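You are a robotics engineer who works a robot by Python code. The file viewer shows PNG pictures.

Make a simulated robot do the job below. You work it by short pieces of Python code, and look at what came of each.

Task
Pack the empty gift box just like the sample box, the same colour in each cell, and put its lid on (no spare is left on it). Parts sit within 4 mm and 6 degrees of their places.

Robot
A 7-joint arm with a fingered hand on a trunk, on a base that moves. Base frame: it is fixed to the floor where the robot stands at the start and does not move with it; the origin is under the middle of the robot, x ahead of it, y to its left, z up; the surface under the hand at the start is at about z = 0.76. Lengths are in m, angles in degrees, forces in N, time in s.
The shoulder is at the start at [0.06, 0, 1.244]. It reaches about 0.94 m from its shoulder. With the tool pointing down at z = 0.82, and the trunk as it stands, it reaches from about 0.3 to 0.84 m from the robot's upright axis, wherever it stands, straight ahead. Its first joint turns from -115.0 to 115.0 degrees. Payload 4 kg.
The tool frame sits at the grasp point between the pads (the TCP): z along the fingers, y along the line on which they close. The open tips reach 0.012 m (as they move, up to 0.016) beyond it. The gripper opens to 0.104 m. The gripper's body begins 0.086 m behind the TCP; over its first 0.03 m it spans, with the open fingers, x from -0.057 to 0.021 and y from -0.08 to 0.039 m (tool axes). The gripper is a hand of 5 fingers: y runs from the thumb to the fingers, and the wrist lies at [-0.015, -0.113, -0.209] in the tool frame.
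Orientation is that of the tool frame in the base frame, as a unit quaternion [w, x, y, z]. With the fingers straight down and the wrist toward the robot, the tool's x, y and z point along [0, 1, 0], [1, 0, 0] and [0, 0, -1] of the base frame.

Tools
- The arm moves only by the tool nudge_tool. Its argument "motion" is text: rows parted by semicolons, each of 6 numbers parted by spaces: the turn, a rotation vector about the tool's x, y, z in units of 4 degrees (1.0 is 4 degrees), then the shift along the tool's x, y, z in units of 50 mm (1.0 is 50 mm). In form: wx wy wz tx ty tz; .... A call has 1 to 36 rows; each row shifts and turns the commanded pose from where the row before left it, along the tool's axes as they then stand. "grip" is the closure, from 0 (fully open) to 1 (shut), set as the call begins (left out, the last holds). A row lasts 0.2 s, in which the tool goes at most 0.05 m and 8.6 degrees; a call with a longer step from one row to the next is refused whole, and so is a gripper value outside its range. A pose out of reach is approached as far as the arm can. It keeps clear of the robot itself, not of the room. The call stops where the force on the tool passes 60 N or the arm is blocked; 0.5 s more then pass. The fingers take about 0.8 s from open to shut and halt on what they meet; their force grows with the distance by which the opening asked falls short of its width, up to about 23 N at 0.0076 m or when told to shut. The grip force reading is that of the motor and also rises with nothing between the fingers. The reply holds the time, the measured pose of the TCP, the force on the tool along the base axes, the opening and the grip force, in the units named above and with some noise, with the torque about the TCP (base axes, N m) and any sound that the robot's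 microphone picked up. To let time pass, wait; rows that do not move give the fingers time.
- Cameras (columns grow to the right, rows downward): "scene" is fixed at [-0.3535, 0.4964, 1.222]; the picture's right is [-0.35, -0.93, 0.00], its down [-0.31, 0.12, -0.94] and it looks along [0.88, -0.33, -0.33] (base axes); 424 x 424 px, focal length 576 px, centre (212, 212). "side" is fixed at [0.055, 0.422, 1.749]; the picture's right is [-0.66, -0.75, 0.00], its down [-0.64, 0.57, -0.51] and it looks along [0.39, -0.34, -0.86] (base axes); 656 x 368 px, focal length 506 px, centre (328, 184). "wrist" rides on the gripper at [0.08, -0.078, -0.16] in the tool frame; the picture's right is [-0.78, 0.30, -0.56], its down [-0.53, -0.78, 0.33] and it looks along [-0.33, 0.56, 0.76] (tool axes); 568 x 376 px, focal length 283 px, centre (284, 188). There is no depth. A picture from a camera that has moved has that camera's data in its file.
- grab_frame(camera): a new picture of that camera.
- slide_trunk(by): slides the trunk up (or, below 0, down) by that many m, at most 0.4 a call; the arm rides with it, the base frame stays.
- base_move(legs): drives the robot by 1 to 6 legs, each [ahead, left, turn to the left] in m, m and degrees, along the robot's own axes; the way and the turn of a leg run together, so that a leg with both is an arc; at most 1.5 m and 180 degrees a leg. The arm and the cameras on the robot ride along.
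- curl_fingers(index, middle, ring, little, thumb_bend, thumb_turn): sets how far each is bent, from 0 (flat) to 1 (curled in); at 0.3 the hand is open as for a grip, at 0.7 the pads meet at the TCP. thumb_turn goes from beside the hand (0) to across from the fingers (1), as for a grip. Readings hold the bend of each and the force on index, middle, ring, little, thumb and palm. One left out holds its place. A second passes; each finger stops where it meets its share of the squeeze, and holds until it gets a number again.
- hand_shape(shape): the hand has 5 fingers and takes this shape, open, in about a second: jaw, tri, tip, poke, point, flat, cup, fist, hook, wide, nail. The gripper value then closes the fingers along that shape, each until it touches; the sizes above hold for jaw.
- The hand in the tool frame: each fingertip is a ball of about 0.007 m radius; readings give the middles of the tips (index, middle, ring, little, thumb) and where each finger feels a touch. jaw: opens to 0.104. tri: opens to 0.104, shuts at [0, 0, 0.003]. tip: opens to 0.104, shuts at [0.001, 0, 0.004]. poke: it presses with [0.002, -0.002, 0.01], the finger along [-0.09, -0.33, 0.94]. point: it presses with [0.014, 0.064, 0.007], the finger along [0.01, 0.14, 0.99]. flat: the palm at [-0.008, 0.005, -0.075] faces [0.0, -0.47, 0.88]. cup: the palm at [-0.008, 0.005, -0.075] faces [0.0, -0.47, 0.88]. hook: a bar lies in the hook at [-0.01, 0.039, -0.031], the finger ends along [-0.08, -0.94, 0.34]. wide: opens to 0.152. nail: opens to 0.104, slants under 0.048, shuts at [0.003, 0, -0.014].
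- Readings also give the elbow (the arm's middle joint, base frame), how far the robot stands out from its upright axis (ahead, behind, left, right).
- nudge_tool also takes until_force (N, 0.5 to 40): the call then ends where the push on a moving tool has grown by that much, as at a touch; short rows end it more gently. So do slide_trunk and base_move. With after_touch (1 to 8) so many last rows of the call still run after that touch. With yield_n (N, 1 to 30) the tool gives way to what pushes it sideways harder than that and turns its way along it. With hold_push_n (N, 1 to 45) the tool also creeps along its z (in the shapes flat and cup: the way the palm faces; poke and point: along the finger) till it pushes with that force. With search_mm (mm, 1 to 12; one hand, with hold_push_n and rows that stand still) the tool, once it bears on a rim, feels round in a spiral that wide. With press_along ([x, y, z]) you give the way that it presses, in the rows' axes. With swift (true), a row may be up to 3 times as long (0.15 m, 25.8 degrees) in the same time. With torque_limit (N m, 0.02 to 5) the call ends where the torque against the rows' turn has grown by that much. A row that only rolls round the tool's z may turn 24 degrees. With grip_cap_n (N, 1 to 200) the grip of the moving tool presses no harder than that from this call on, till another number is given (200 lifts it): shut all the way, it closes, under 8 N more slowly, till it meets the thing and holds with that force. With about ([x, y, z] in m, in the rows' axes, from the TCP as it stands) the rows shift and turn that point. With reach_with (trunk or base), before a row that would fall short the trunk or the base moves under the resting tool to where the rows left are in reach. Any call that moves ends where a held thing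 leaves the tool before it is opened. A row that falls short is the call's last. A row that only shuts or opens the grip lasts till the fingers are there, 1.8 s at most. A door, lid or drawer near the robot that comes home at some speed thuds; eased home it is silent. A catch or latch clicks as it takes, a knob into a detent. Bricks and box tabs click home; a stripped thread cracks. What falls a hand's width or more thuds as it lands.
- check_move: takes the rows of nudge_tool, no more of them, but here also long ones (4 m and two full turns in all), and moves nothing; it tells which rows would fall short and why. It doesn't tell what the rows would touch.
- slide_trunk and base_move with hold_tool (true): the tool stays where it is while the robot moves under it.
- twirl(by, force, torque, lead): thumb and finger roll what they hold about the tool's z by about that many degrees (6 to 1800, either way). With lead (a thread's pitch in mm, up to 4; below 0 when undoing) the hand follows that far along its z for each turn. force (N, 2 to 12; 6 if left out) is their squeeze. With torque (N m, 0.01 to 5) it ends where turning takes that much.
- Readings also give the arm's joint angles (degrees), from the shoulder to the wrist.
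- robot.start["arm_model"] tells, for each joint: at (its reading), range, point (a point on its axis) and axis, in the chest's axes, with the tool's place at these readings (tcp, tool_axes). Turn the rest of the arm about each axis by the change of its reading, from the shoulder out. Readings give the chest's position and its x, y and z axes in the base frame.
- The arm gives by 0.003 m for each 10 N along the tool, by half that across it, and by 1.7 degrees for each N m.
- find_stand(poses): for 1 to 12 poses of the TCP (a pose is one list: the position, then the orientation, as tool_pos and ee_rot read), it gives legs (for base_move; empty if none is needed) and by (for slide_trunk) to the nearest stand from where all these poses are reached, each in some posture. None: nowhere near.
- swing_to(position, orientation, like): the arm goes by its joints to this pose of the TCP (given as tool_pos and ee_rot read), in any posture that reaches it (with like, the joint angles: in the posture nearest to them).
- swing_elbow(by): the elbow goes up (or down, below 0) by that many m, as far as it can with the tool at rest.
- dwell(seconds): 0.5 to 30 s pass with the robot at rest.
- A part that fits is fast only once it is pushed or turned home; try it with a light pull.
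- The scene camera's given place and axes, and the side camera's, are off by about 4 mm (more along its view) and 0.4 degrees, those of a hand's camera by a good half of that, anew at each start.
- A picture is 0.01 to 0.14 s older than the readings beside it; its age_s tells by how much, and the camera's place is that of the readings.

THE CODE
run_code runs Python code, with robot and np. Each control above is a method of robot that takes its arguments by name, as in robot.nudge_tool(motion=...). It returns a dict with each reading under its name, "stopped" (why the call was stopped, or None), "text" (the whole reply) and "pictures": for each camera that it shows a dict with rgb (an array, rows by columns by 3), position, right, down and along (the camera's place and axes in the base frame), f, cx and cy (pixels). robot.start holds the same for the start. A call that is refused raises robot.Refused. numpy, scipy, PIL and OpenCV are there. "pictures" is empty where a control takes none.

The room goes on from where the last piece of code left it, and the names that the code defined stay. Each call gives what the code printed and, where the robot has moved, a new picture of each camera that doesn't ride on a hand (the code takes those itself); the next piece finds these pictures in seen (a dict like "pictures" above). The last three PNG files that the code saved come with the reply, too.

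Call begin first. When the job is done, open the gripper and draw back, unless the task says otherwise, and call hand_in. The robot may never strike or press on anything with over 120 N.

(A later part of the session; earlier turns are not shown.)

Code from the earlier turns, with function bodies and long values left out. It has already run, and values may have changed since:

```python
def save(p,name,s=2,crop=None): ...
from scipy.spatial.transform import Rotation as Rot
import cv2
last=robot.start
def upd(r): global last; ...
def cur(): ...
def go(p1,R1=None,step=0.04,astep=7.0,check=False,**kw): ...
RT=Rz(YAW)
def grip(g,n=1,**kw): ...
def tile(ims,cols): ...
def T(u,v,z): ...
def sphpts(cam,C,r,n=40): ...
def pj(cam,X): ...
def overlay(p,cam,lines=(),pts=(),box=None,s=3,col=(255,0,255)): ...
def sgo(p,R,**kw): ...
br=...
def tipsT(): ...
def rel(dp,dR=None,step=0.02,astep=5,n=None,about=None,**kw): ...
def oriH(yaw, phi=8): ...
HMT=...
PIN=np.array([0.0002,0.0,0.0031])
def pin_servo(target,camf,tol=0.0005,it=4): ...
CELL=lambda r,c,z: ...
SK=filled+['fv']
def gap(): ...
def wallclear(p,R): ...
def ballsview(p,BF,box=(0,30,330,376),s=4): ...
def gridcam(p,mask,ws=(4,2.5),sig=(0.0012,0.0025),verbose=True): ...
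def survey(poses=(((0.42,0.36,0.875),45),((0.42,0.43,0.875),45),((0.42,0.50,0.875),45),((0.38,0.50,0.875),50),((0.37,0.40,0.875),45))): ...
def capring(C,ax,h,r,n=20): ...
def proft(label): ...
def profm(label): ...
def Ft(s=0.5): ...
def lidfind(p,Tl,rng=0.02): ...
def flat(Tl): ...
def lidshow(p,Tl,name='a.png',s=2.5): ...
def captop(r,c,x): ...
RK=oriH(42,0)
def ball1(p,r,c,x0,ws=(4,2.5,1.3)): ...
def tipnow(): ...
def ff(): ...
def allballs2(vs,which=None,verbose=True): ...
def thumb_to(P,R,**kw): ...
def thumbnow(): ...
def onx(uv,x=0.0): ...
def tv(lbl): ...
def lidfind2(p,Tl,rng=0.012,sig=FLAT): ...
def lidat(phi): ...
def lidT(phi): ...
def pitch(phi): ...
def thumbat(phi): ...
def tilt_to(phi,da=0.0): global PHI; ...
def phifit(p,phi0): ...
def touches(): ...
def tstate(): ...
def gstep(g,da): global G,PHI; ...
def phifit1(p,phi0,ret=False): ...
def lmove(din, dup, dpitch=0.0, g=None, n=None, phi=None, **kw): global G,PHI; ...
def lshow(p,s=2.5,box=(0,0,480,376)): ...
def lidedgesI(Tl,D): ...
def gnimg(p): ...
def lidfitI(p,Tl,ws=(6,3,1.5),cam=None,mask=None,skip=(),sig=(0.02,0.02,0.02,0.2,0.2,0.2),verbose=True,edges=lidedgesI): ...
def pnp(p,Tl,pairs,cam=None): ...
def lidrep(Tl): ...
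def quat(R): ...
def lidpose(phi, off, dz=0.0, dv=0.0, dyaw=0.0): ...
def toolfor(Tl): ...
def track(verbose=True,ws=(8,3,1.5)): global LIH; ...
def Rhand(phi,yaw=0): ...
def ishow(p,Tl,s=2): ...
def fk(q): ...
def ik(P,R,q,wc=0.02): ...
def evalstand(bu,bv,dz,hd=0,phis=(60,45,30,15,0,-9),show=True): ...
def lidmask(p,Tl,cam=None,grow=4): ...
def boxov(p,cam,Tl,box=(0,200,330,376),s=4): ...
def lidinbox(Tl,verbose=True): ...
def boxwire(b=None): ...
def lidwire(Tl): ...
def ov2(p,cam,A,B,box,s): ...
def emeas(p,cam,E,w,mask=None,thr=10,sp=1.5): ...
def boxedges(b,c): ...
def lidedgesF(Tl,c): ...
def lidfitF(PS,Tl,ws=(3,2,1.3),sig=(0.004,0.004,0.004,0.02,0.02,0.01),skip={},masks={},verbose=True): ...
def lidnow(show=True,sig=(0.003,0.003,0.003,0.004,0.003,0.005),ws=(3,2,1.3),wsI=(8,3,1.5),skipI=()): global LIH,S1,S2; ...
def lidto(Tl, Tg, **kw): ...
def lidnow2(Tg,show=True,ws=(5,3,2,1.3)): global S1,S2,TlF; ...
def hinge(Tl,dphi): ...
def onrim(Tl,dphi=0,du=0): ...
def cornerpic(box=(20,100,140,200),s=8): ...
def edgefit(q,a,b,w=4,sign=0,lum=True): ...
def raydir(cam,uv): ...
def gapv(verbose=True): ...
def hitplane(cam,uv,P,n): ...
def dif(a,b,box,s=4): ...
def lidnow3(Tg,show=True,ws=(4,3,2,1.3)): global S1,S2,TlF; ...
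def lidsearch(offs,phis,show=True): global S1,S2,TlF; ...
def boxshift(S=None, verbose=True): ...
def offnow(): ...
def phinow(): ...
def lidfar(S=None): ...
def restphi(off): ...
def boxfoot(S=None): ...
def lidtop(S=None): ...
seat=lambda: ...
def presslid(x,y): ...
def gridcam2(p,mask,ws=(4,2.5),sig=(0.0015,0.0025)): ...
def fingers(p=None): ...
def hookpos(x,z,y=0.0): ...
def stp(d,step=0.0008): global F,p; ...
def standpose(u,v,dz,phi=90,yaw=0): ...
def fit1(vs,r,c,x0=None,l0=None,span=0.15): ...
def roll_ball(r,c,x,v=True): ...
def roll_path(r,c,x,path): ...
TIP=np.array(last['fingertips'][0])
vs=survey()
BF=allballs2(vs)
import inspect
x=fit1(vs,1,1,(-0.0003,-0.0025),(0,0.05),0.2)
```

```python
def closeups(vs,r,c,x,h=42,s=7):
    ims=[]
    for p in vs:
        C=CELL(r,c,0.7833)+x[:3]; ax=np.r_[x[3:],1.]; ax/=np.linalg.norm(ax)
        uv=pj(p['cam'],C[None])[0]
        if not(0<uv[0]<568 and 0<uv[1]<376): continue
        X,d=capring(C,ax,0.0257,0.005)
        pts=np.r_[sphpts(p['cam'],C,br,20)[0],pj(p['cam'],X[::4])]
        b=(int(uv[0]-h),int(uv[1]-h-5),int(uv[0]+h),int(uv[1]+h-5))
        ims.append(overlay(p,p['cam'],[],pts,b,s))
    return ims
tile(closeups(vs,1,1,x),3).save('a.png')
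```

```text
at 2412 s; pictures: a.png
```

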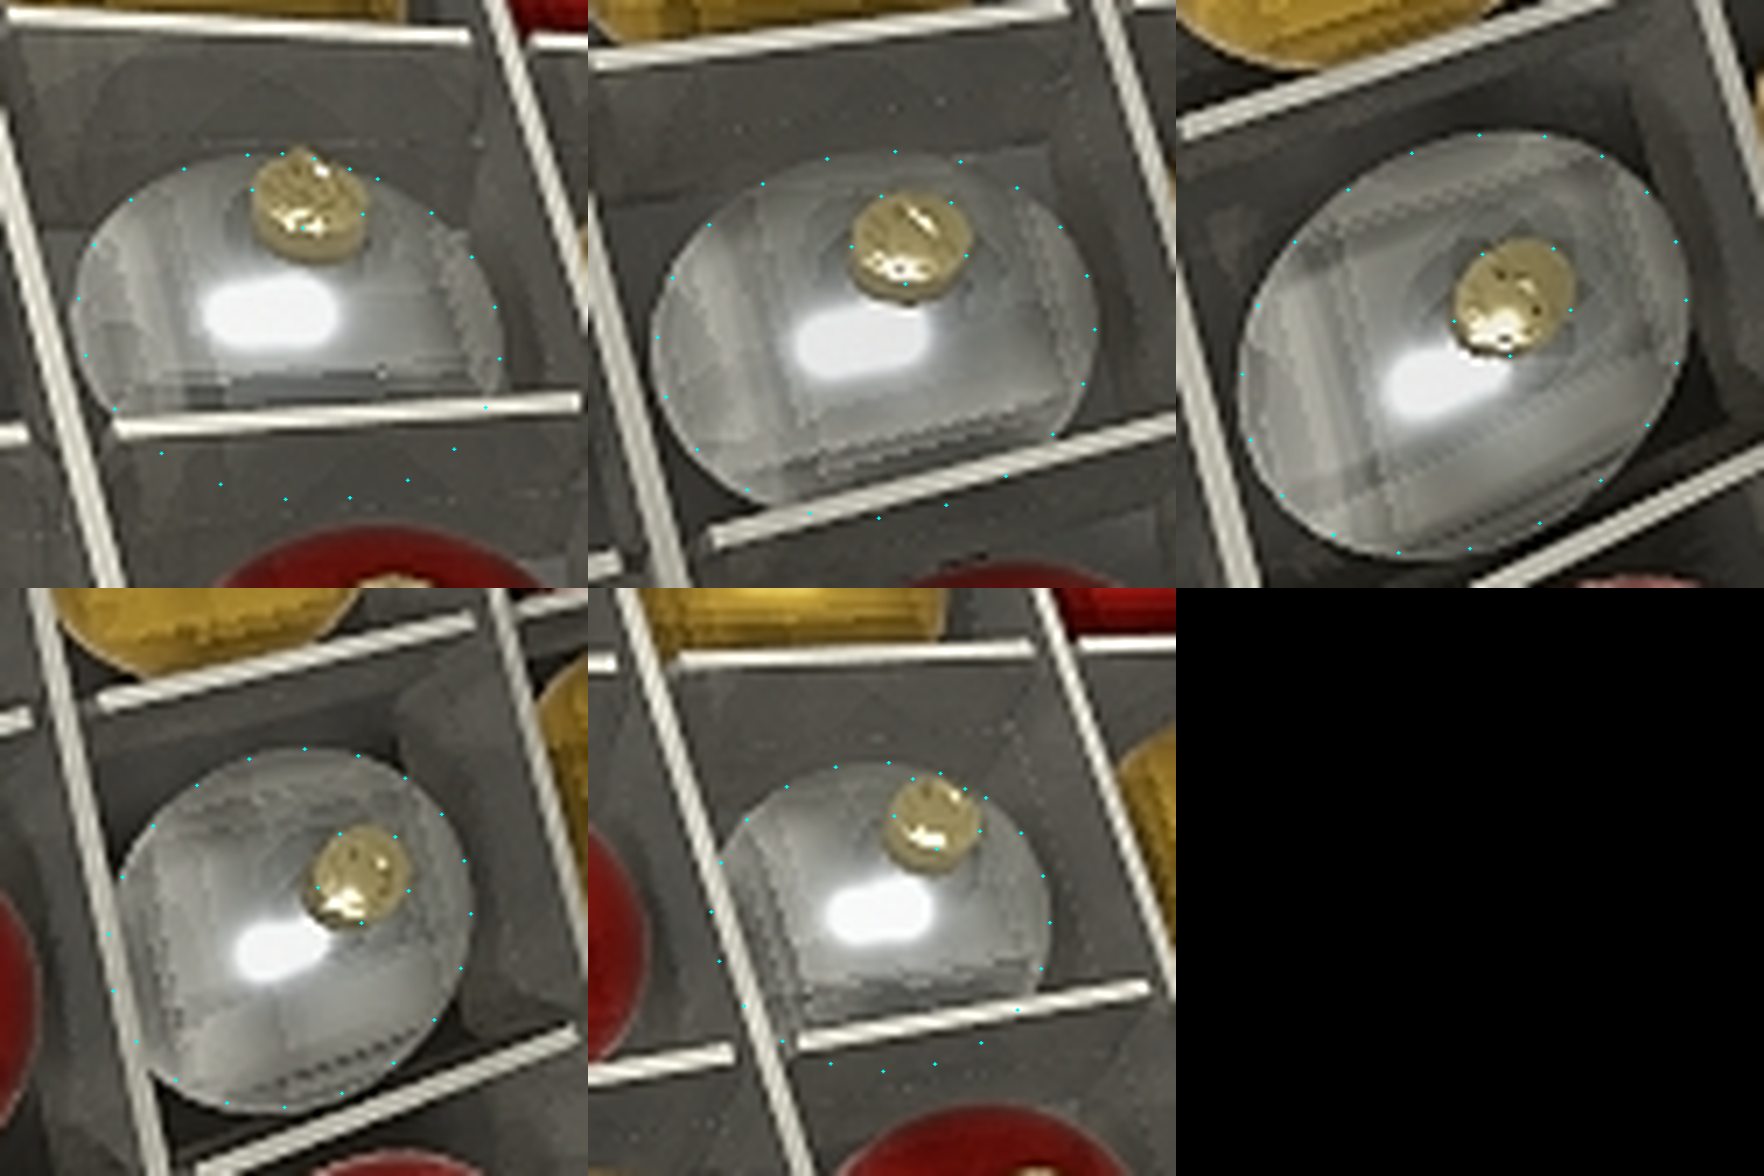

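```python
def capyellow(vs,r,c,x,show=False):
    C=CELL(r,c,0.7833)+x[:3]
    def hull(p,l):
        ax=np.r_[l,1.]; ax/=np.linalg.norm(ax)
        X,d=capring(C,ax,0.0257,0.005); Xb,_=capring(C,ax,0.0190,0.005)
        return cv2.convexHull(pj(p['cam'],np.r_[X,Xb]).astype(np.float32))[:,0]
    data=[]
    for p in vs:
        if (C-p['cam'][0])@p['cam'][1][:,2]<0.1: continue
        h=hull(p,x[3:]); m=h.mean(0)
        if not(20<m[0]<548 and 20<m[1]<356): continue
        if HMT[int(m[1]),int(m[0])]: continue
        rgb=p['rgb'].astype(float); y=(rgb[...,0]+rgb[...,1])/2-rgb[...,2]
        x0,y0=int(m[0])-16,int(m[1])-16
        Y=cv2.resize(y[y0:y0+32,x0:x0+32],None,fx=6,fy=6,interpolation=cv2.INTER_CUBIC)
        M=(Y>24).astype(np.uint8); n,lab,st,ce=cv2.connectedComponentsWithStats(M)
        k=1+np.argmax([st[i,4]-3*np.sum((ce[i]-96)**2)**0.5*10 for i in range(1,n)])
        pts=np.argwhere(lab==k)[:,::-1].astype(np.float32); H=cv2.convexHull(pts); mo=cv2.moments(H)
        cen=np.array([mo['m10'],mo['m01']])/mo['m00']; cen=(cen+0.5)/6+[x0,y0]
        data.append((p,cen,mo['m00']/36))
    def cen(p,l):
        mo=cv2.moments(hull(p,l)); return np.array([mo['m10'],mo['m01']])/mo['m00'],mo['m00']
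    from scipy.optimize import least_squares
    s=least_squares(lambda l:np.concatenate([cen(p,l)[0]-c0 for p,c0,a in data]),x[3:],diff_step=None,x_scale=0.01,jac=lambda l:np.stack([(np.concatenate([cen(p,l+e)[0] for p,_,_ in data])-np.concatenate([cen(p,l-e)[0] for p,_,_ in data]))/0.02 for e in np.eye(2)*0.01],1))
    print(r,c,'yellow lean',np.degrees(np.arctan(s.x)).round(1),'edge lean',np.degrees(np.arctan(x[3:])).round(1),'res',s.fun.round(1),'area',[(round(a),round(cen(p,s.x)[1])) for p,_,a in data])
    return s.x
print([ (r,c) for r in range(3) for c in range(4)], CELL(0,0,0),CELL(2,3,0))
for rc in BF:
    C=CELL(*rc,0.7833); uv=pj(vs[1]['cam'],C[None]+[0,0.01,0.012])[0]
    print(rc,uv.round(), vs[1]['rgb'][min(375,max(0,int(uv[1]))),max(0,int(uv[0]))])
```

```text
[(0, 0), (0, 1), (0, 2), (0, 3), (1, 0), (1, 1), (1, 2), (1, 3), (2, 0), (2, 1), (2, 2), (2, 3)] [0.3851 0.5484 0.    ] [0.2909 0.4032 0.    ]
(0, 0) [146. 137.] [162 150 119]
(0, 1) [162. 187.] [106  81  25]
(0, 2) [180. 241.] [105 105  98]
(0, 3) [198. 299.] [109  13   7]
(1, 0) [ 80. 140.] [121 117  83]
(1, 1) [ 96. 198.] [98 97 89]
(1, 2) [113. 261.] [86  8  4]
(1, 3) [132. 329.] [121  92  22]
(2, 0) [-10. 144.] [39 23  6]
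(2, 1) [  5. 213.] [112  77  51]
(2, 2) [ 21. 288.] [115  90  30]
(2, 3) [ 38. 372.] [138 138 131]
at 2412 s; pictures: none, as the robot has not moved
```

```python
for rc in [(0,2),(1,1),(2,3)]:
    capyellow(vs,*rc,BF[rc])
```

```text
0 2 yellow lean [-0.1 -2. ] edge lean [-1.8 -2.1] res [ 0.3  0.4  0.   0.2 -0.3 -0.3 -0.2 -0.3  0.   0.1] area [(139, 157), (145, 171), (183, 209), (140, 165), (111, 123)]
1 1 yellow lean [1.4 5.7] edge lean [0.4 4.5] res [ 0.3 -0.1  0.2  0.1 -0.3  0.1 -0.2 -0.1  0.  -0.1] area [(211, 228), (211, 242), (219, 251), (167, 188), (147, 160)]
2 3 yellow lean [-1.1 -0.6] edge lean [-2.1 -1.2] res [ 0. -0.] area [(220, 238)]
at 2412 s; pictures: none, as the robot has not moved
```

```python
sgo((0.37,0.42,0.93),oriH(45,3))
upd(robot.hand_shape(shape='point')); r_=upd(robot.dwell(seconds=1.0))
print(TIP, RK.round(2))
xx=BF[1,1].copy(); xx[3:]=np.tan(np.radians([0.9,5.1]))
p=roll_path(1,1,xx,[(-0.0003,-0.002),(-0.0004,-0.004)])
save(p,'a.png')
```

```text
[ 0.0139  0.0629 -0.0007] [[-0.44  0.9   0.  ]
 [ 0.9   0.44  0.  ]
 [ 0.    0.   -1.  ]]
(1, 1) touch 2 [ 0.2 -0.5  0.4] 0.7 ball [-0.3 -2.5] [-0.3 -2.5] 10
  drag [ 0.4 -2.   0.2] 0.4 ball [-0.6 -3.2] 13
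  drag [-0.7 -3.4  0.5] 0.1 ball [-0.5 -3.4] 12
  after [-0.9 -2.7] 27
at 2428 s; pictures: scene, side, a.png
```

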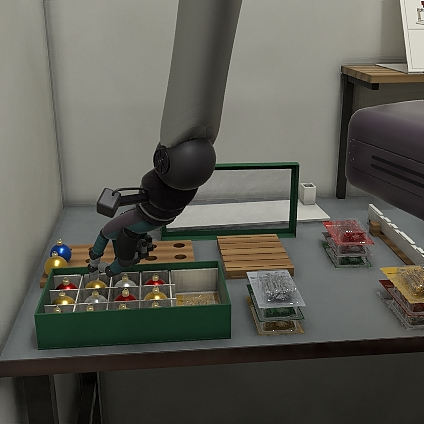

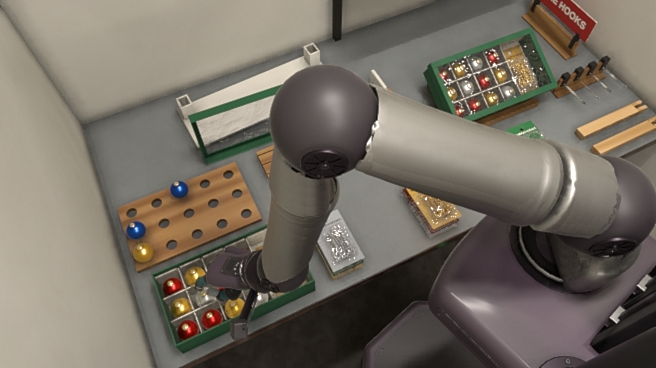

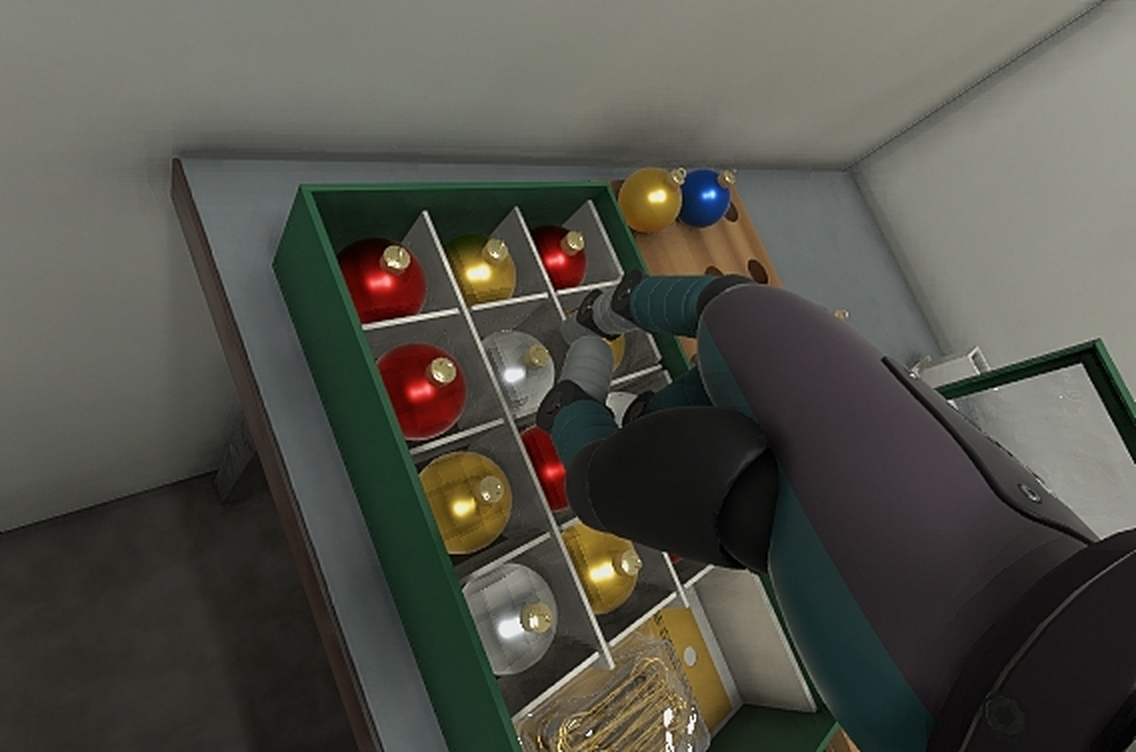

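```python
def resurvey():
    p,R=cur() if False else (None,None)
    rel([0,0,0.05],step=0.02)
    upd(robot.hand_shape(shape='tip')); grip(0.87,3)
    return survey()
vs=resurvey()
x=fit1(vs,1,1,(-0.0005,-0.0027),(0,0.0),0.2); l=capyellow(vs,1,1,x); BF[1,1]=x
tile(closeups(vs,1,1,x),3).save('a.png')
```

```text
gridcam [-0.92  0.72  0.85] [-0.15 -0.02 -0.05] res 0.32 562
  gridcam [-1.18  1.3   0.22] [-0.21 -0.08 -0.05] res 0.29 539
  gridcam [ 0.07  0.39 -0.28] [-0.04 -0.07  0.07] res 0.21 399
  gridcam [-0.61  0.43 -0.47] [-0.02 -0.06  0.  ] res 0.22 343
  gridcam [-1.01  0.44 -0.54] [-0.13 -0.03 -0.06] res 0.33 437
1 1 off [-1.  -2.8  0.3] lean [-1.9 -1.4] score 6.6
1 1 yellow lean [-1.  -0.4] edge lean [-1.9 -1.4] res [ 0.5  0.2  0.1  0.3 -0.3 -0.2 -0.4 -0.2 -0.1  0.1] area [(208, 230), (203, 231), (231, 250), (162, 189), (139, 159)]
at 2440 s; pictures: scene, side, a.png
```

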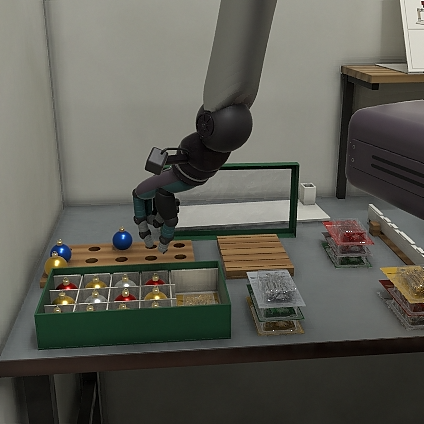

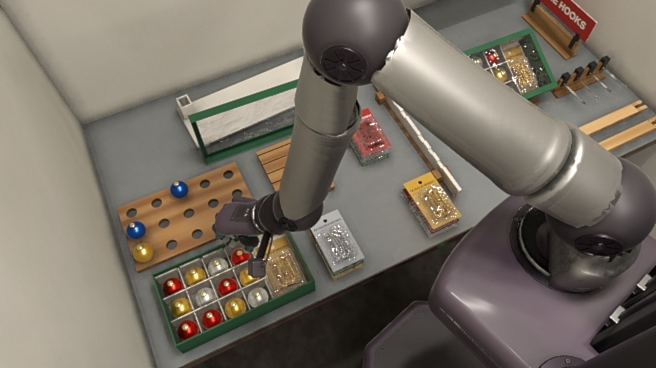

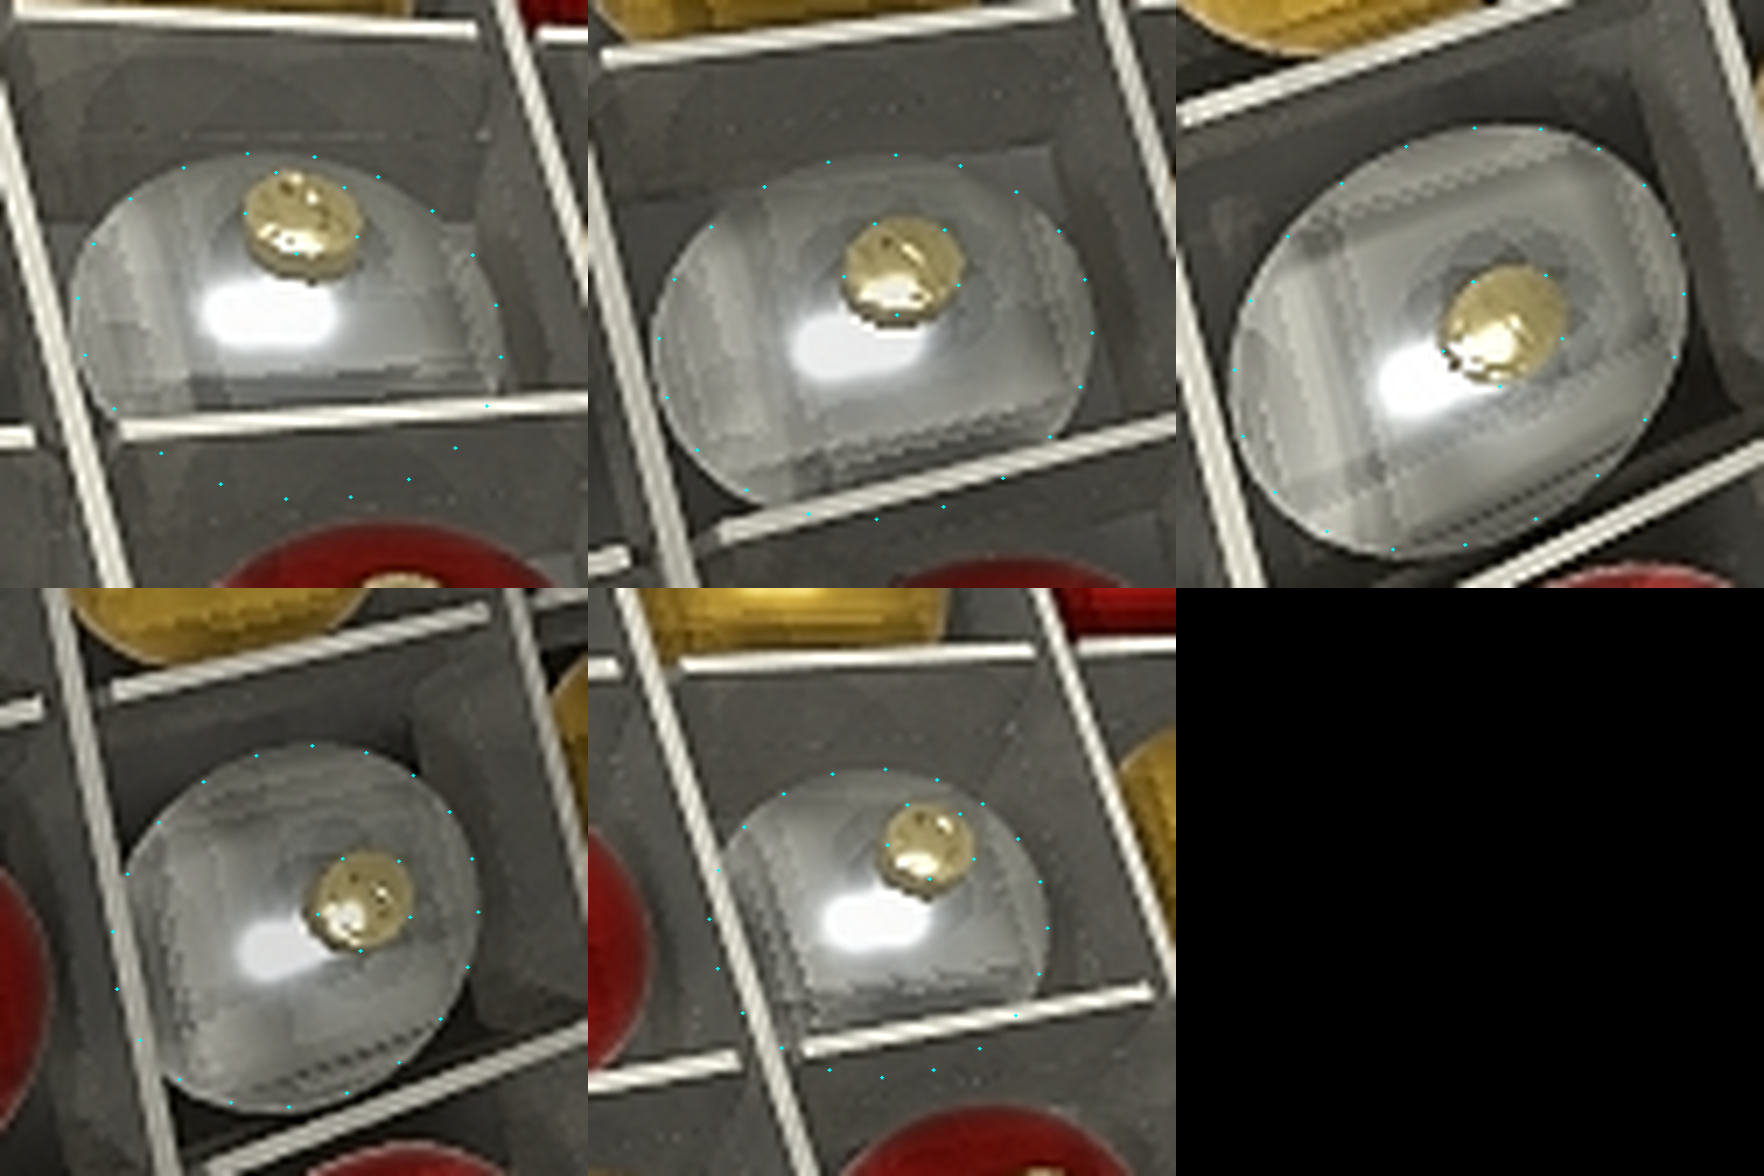

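```python
sgo((0.37,0.42,0.93),oriH(45,3))
upd(robot.hand_shape(shape='point')); r_=upd(robot.dwell(seconds=1.0))
xx=BF[1,1].copy(); xx[3:]=np.tan(np.radians([-1.4,-0.9]))
p=roll_path(1,1,xx,[(0.0003,-0.002),(0.0005,-0.0038)])
vs=resurvey()
x=fit1(vs,1,1,(-0.0005,-0.0027),(0,-0.08),0.2); l=capyellow(vs,1,1,x); BF[1,1]=x
```

```text
(1, 1) touch 3 [-0.1 -0.4  0.2] 1.7 ball [-0.9 -3.1] [-0.2 -2.6] 13
  drag [ 0.4 -1.7  0.3] 0.2 ball [-0.3 -3.3] 13
  drag [ 0.8 -3.5 -0.4] 0.8 ball [ 0.2 -3.2] 14
  after [ 1.1 -0.6] 32
  gridcam [-1.61  0.06  1.66] [-0.17  0.01 -0.01] res 0.30 564
  gridcam [-1.12  1.73 -0.51] [-0.17 -0.05 -0.11] res 0.30 539
  gridcam [-0.4  -0.27 -0.02] [-0.07 -0.05  0.03] res 0.22 394
  gridcam [-0.19  0.47 -0.43] [-0.01 -0.08 -0.02] res 0.22 347
  gridcam [-1.22 -0.12 -0.92] [-0.15  0.01 -0.14] res 0.32 443
1 1 off [ 0.4 -0.6  0.8] lean [ -5.3 -12.3] score 6.9
1 1 yellow lean [ -4.2 -12. ] edge lean [ -5.3 -12.3] res [ 0.4  0.3  0.1  0.4 -0.4 -0.4 -0.3 -0.3 -0.1  0.1] area [(203, 218), (188, 205), (240, 269), (163, 189), (136, 150)]
at 2468 s; pictures: scene, side
```

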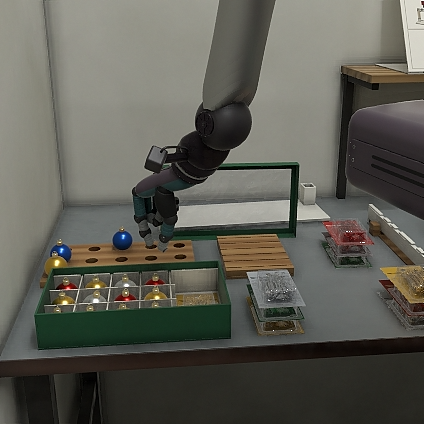

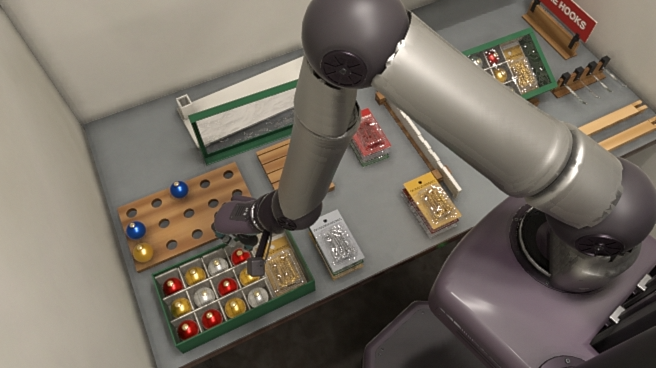

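```python
sgo((0.37,0.42,0.93),oriH(45,3))
upd(robot.hand_shape(shape='point')); r_=upd(robot.dwell(seconds=1.0))
xx=BF[1,1].copy(); xx[3:]=np.tan(np.radians([-4.7,-12.1]))
p=roll_path(1,1,xx,[(0.0013,0.004),(0.0023,0.0072),(0.0025,0.0092),(0.0023,0.0072)])
vs=resurvey()
x=fit1(vs,1,1,(0.001,0.0015),(0,-0.03),0.2); l=capyellow(vs,1,1,x); BF[1,1]=x
```

```text
(1, 1) touch 3 [-1.1  1.1  0.1] 1.2 ball [ 1.  -0.6] [ 1.  -0.3] 15
  drag [2.  3.3 0.2] 3.0 ball [2.1 1.2] 14
  drag [1.6 3.7 0.2] 2.9 ball [1.7 1. ] 14
  drag [1.7 6.5 0.9] 1.0 ball [0.7 2.8] 14
  drag [1.7 7.8 0.8] 0.9 ball [0.7 2.9] 12
  drag [2.4 7.  0.6] 1.1 ball [1.3 3.1] 14
  drag [2.6 9.  0.6] 2.4 ball [1.  3.7] 12
  drag [2.4 7.2 0.7] 0.2 ball [0.9 2.7] 13
  after [1.8 3.6] 25
  gridcam [-1.07  0.81  0.9 ] [-0.13 -0.01 -0.09] res 0.30 557
  gridcam [-0.57  0.53  0.62] [-0.2  -0.1  -0.08] res 0.26 539
  gridcam [-0.67  0.57 -0.34] [-0.04 -0.03  0.06] res 0.20 400
  gridcam [-0.5   0.09 -0.68] [-0.04 -0.06  0.  ] res 0.23 350
  gridcam [-0.94 -0.17 -0.27] [-0.14 -0.04 -0.07] res 0.31 438
1 1 off [1.4 3.3 0.7] lean [-2.5 -0.6] score 6.3
1 1 yellow lean [-1.6  0.9] edge lean [-2.5 -0.6] res [ 0.4  0.   0.1  0.2 -0.2 -0.1 -0.3  0.  -0.1 -0. ] area [(198, 229), (207, 228), (226, 246), (159, 182), (135, 154)]
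at 2504 s; pictures: scene, side
```

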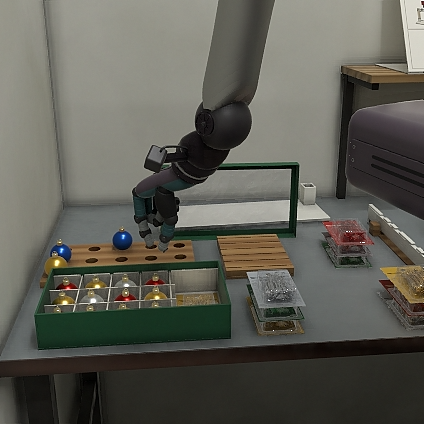

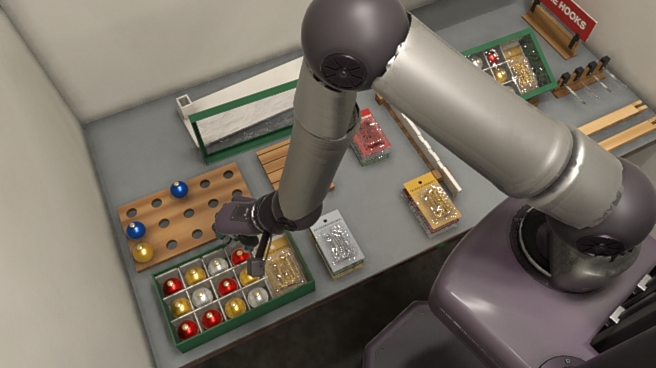

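```python
def light_drag(r,c,x,d,back=None):
    K,ax=captop(r,c,x); Tc=K+0.0066*ax
    sgo(np.r_[Tc[:2],0.838]-RT.T@RK@TIP,RK,step=0.03); sgo(Tc+[0,0,0.0085]-RT.T@RK@TIP,RK,step=0.008)
    p,t=tipnow(); e=t-Tc
    rel([-e[0]*0.85,-e[1]*0.85,0.0024-e[2]],step=0.0015); p,t=tipnow(); e=t-Tc
    k=0
    while ff()<0.25 and k<14:
        dxy=-e[:2]*0.6 if (k==0 and np.abs(e[:2]).max()>0.0008) else np.zeros(2)
        rel([dxy[0],dxy[1],-0.0008 if (k==0 and e[2]>0.002) else -0.0004],step=0.0004); k+=1
    p,t0=tipnow(); b,n=ball1(p,r,c,x[:2])
    print('touch',k,((t0-Tc)*1000).round(1),ff(),'ball',(b*1000).round(1))
    for dd in d:
        rel(dd,step=0.0005); p,t=tipnow(); b,n=ball1(p,r,c,b); print('  drag',((t-t0)*1000).round(1),ff(),'ball',(b*1000).round(1),n)
    rel([0,0,0.003],step=0.0004); rel([0,0,0.018],step=0.008)
    p,t=tipnow(); b,n=ball1(p,r,c,b); print('  after',(b*1000).round(1),n)
sgo((0.37,0.42,0.93),oriH(45,3))
upd(robot.hand_shape(shape='point')); r_=upd(robot.dwell(seconds=1.0))
xx=BF[1,1].copy(); xx[3:]=np.tan(np.radians([-2,0.1]))
light_drag(1,1,xx,[(0,0.0012,0),(0,0.0010,0.0001)])
vs=resurvey()
x=fit1(vs,1,1,(0.001,0.003),(0,0.05),0.2); l=capyellow(vs,1,1,x); BF[1,1]=x
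```

```text
touch 4 [-0.6  0.4  0.6] 0.3 ball [1.1 3.7]
  drag [-0.4  1.2  0. ] 0.1 ball [1.4 3.8] 12
  drag [0.1 1.3 0.2] 0.0 ball [1.3 3.7] 11
  after [1.7 3.8] 26
  gridcam [-0.83  0.99  0.57] [-0.12 -0.01 -0.1 ] res 0.29 559
  gridcam [-1.31  1.24  0.23] [-0.19 -0.07 -0.07] res 0.29 536
  gridcam [-1.02 -0.   -0.43] [-0.05 -0.01  0.05] res 0.20 399
  gridcam [-0.38  0.6  -1.16] [-0.   -0.06  0.  ] res 0.23 351
  gridcam [-1.29  0.37 -0.08] [-0.12 -0.03 -0.1 ] res 0.32 429
1 1 off [1.3 3.4 0.8] lean [-2.7  0.5] score 6.2
1 1 yellow lean [-2.1  1.6] edge lean [-2.7  0.5] res [ 0.3 -0.1  0.1  0.2 -0.3 -0.1 -0.2  0.   0.  -0.1] area [(195, 221), (198, 233), (219, 237), (159, 185), (138, 157)]
at 2532 s; pictures: scene, side
```

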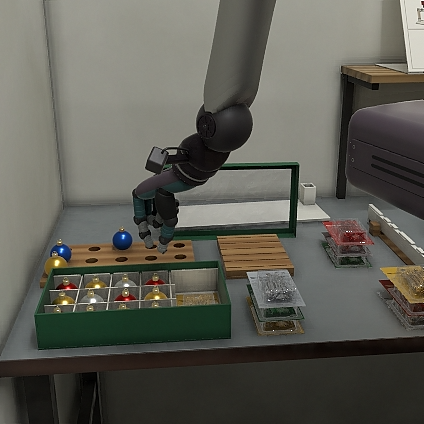

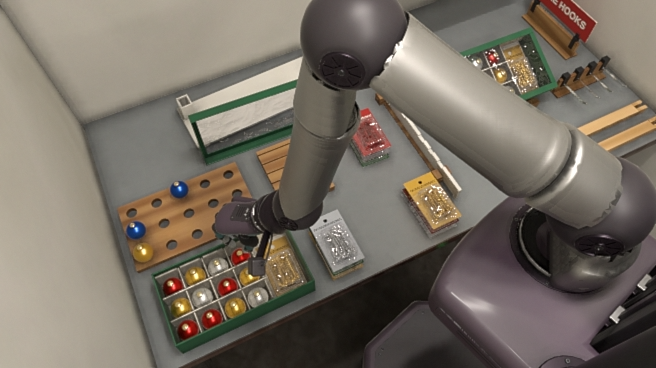

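```python
sgo((0.37,0.42,0.93),oriH(45,3))
upd(robot.hand_shape(shape='point')); r_=upd(robot.dwell(seconds=1.0))
xx=BF[1,1].copy(); xx[3:]=np.tan(np.radians([-2.4,1.0]))
light_drag(1,1,xx,[(0.0002,0.0013,-0.0003),(0.0002,0.0013,-0.0001)])
vs=resurvey()
x=fit1(vs,1,1,(0.001,0.003),(0,0.05),0.2); l=capyellow(vs,1,1,x); BF[1,1]=x
```

```text
touch 6 [0.5 0.  0.3] 0.6 ball [1.5 3.7]
  drag [-0.5  1.1 -0.5] 1.1 ball [0.8 3.7] 12
  drag [-0.6  2.5 -1.1] 0.3 ball [-4.8  3. ] 4
  after [ 4.2 -0.5] 20
  gridcam [-0.83  0.18  1.48] [-0.16 -0.05 -0.01] res 0.32 567
  gridcam [-1.65  1.34  0.38] [-0.19 -0.06 -0.06] res 0.32 543
  gridcam [-1.2   0.42 -0.14] [-0.05 -0.04  0.09] res 0.33 398
  gridcam [-1.53  0.9  -0.83] [-0.02 -0.04  0.04] res 0.31 349
  gridcam [-1.96  0.67  0.79] [-0.09 -0.03  0.02] res 0.35 443
1 1 off [ 3.5 -0.6  0.9] lean [-8.  13.4] score 6.3
1 1 yellow lean [-7.9 15.9] edge lean [-8.  13.4] res [ 0.1 -0.3  0.1 -0.  -0.2  0.1  0.1  0.3 -0.  -0.2] area [(229, 221), (230, 244), (226, 258), (166, 187), (144, 157)]
at 2561 s; pictures: scene, side
```

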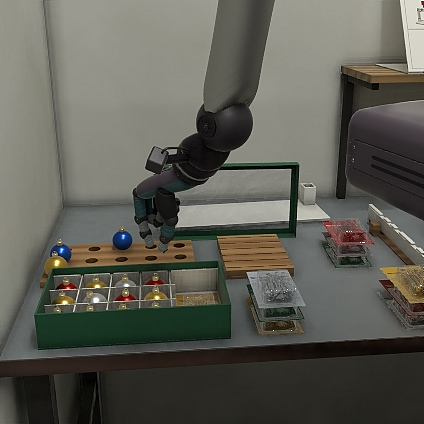

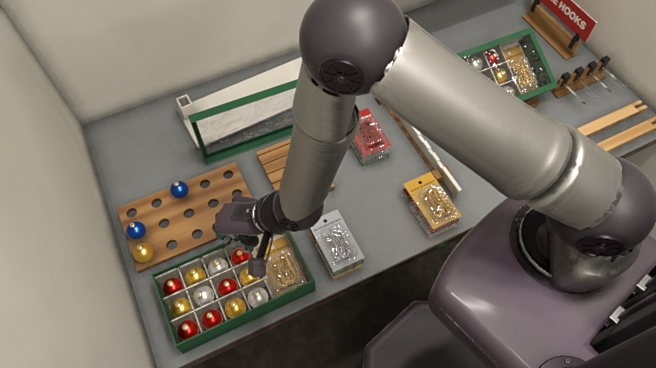

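```python
fn=[(f.__code__.co_filename,f.__code__.co_firstlineno,k) for k,f in globals().items() if inspect.isfunction(f)]
print([k for _,_,k in fn])
```

```text
['save', 'q2R', 'R2q', 'ray', 'onz', 'proj', 'tri', 'grab', 'upd', 'cur', 'rd', 'st', 'rows_to', 'fmt', 'go', 'Rz', 'Rx', 'Ry', 'grip', 'fing', 'tile', 'crop', 'T', 'Tinv', 'ori', 'snap', 'least_squares', 'map_coordinates', 'gaussian_filter', 'handmask', 'camT', 'pj', 'rays', 'corr', 'samp', 'search', 'lineres', 'linepts', 'sphres', 'sphpts', 'boxlines', 'green', 'boxmeas', 'bmeas', 'unpack', 'overlay', 'norm_', 'camB', 'cf', 'rob', 'dpose', 'camE', 'rect', 'sgo', 'here', 'grabavg', 'plate_edges', 'pose6', 'plate_meas', 'plate_lines', 'tips_lines', 'tipsT', 'toolE', 'rel', 'fine', 'oriH', 'touch', 'mkmask', 'multi', 'compose', 'inv', 'fixmask', 'inhand', '_pm', 'partmask', 'boxcam', 'BX', 'servo', 'showpart', 'tgt', 'inhand2', 'perr', 'onzT', 'boxcheck', 'ensure_elbow', 'pick_div', 'boxupdate', 'coarse', 'hover_short', 'meanF', 'insert_short', 'release_div', 'refit_yaw', 'tg2', 'remeasure', 'boxfit', 'tgL', 'remeasureL', 'correct', 'divcheck', 'baubcam', 'pin_servo', 'held', 'CELL', 'ballmask', 'ball_servo', 'capcirc', 'cellview', 'pick_ball', 'place_ball', 'gap', 'lift_ball', 'oriR', 'wallclear', 'C0now', 'ballfit', 'allballs', 'ballsview', 'bcam', 'fix_ball', 'triT', 'h', 'Sm', 'prof', 'rep', 'pose_now', 'toolfor', 'packlines', 'boxrect', 'ridge', 'gridlines', 'gridcam', 'packerr', 'packmove', 'survey', 'capring', 'capscore', 'sphfit', 'minimize', 'allballs2', 'prof2', 'qof', 'linefit_u', 'lidlines', 'lidmeas', 'gripframe', 'lidfit', 'lidtool', 'griperr', 'lidpose', 'proft', 'profm', 'Ft', 'lidfind', 'flat', 'lidshow', 'captop', 'ball1', 'tipnow', 'ff', 'roll_ball', 'thumb_to', 'thumbnow', 'onx', 'tv', 'lidfind2',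 'lidat', 'lidT', 'pitch', 'thumbat', 'tilt_to', 'phifit', 'tstate', 'touches', 'phifit1', 'gstep', 'lmove', 'lshow', 'lidedgesI', 'gnimg', 'lidfitI', 'pnp', 'lidrep', 'quat', 'track', 'Rhand', 'ishow', 'fk', 'ik', 'evalstand', 'lidmask', 'lidinbox', 'boxov', 'boxwire', 'lidwire', 'ov2', 'emeas', 'boxedges', 'lidedgesF', 'lidfitF', 'lidnow', 'lidto', 'lidnow2', 'hinge', 'onrim', 'cornerpic', 'edgefit', 'raydir', 'gapv', 'hitplane', 'dif', 'lidnow3', 'lidsearch', 'boxshift', 'offnow', 'phinow', 'lidfar', 'restphi', 'boxfoot', 'lidtop', 'seat', 'presslid', 'gridcam2', 'fingers', 'hookpos', 'stp', 'standpose', 'fit1', 'roll_path', 'closeups', 'capyellow', 'resurvey', 'light_drag']
at 2561 s; pictures: none, as the robot has not moved
```

```python
print(PIN,SK)
tile(closeups(vs,1,1,x),3).save('a.png')
```

```text
[0.0002 0.     0.0031] [('sl', 1, 0, 1), ('sl', 1, 0, -1), ('sl', 1, 1, 1), ('sl', 1, 1, -1), ('sl', 1, 2, 1), ('sl', 1, 2, -1), ('sl', 1, 3, 1), ('sl', 1, 3, -1), ('sl', -1, 0, 1), ('sl', -1, 0, -1), ('sl', -1, 1, 1), ('sl', -1, 1, -1), ('sl', -1, 2, 1), ('sl', -1, 2, -1), ('sl', -1, 3, 1), ('sl', -1, 3, -1), 'fv']
at 2561 s; pictures: a.png
```

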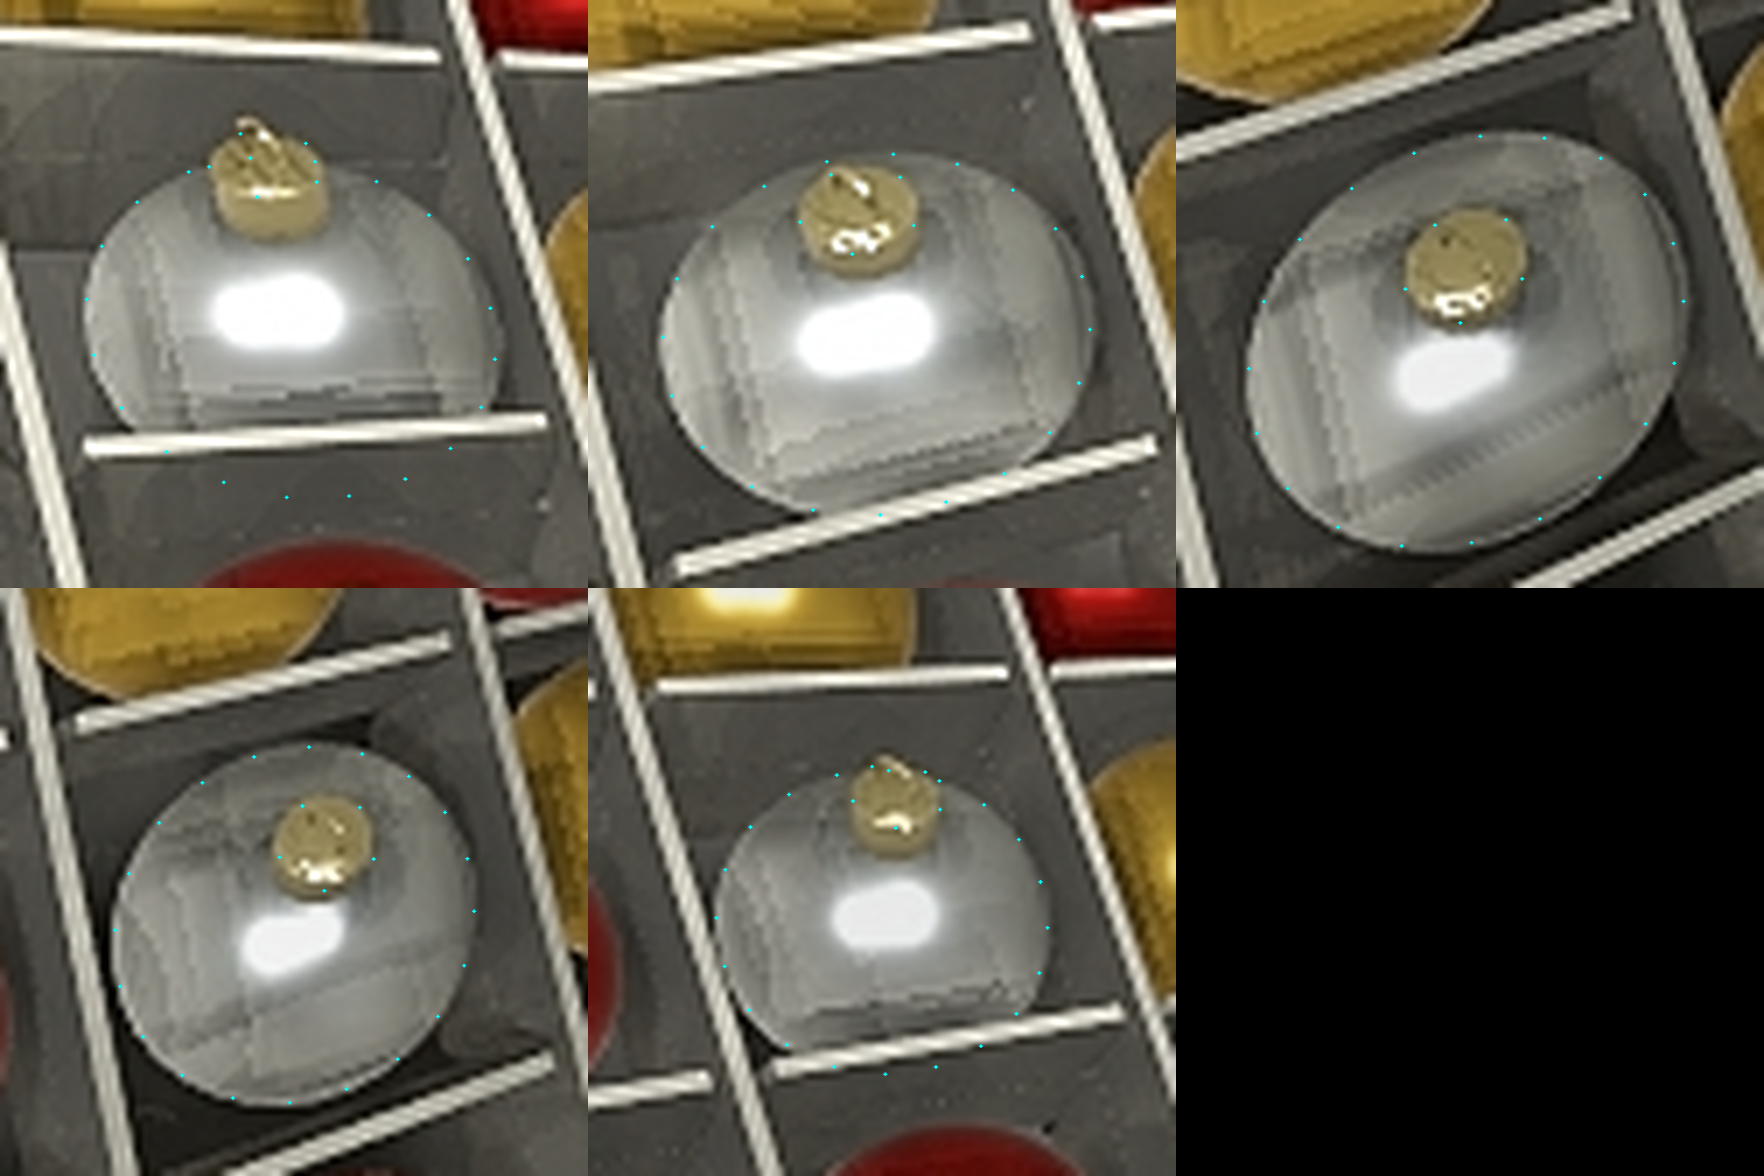

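```python
x=BF[1,1].copy(); x[3:]=np.tan(np.radians([-7.5,14.8]))
C=CELL(1,1,0.7833)+np.r_[x[:2],0]; ax=np.r_[x[3:],1]; ax/=np.linalg.norm(ax)
Rl=Rot.from_rotvec(np.cross([0,0,1],ax)).as_matrix(); YW=33; Rp=RT@Rl@RT.T@oriH(YW,3)
K=C+0.0243*ax; off=RT.T@Rp@PIN
print(K,wallclear(K-off,Rp))
grip(0.86,2,grip_cap_n=4); print(np.round(last['fingertips'],3),gap())
print(go(T(*(K-off)),Rp,check=True))
sgo((K[0],K[1],0.875),Rp); sgo(K+ax*0.016-off,Rp,step=0.015)
gc=lambda p: gridcam(p,HMT,verbose=False)
p,e=pin_servo(K+ax*0.014,gc)
print(((tipsT()-CELL(1,1,0.804))*1000).round(1))
im=overlay(p,p['cam'],[],np.concatenate([sphpts(p['cam'],C,br,24)[0],pj(p['cam'],capring(C,ax,0.0257,0.005)[0][::4])]),(150,120,420,340),5); im.save('a.png')
```

```text
[0.3381 0.5054 0.8066] [np.float64(0.083), np.float64(0.061), np.float64(0.09), np.float64(0.03), np.float64(0.09), np.float64(0.093), np.float64(0.101), np.float64(0.109)]
[[ 0.001  0.014  0.004]
 [-0.008 -0.003 -0.047]
 [-0.025 -0.007 -0.057]
 [-0.037 -0.008 -0.062]
 [ 0.    -0.016  0.004]] 0.030010164944565033
every row is in reach
fingertips at the last pose, as now bent (base frame): [[0.474, 0.402, 0.807], [0.454, 0.401, 0.859], [0.456, 0.387, 0.872], [0.458, 0.377, 0.881], [0.446, 0.392, 0.808]]
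pin err [ 0.11 -0.01  0.28]
[[ 10.   16.2  13.8]
 [ -8.1  11.4  64.6]
 [ -4.1  -1.7  79. ]
 [  0.5 -11.2  87.2]
 [-14.9  -0.6  13.9]]
at 2566 s; pictures: scene, side, a.png
```

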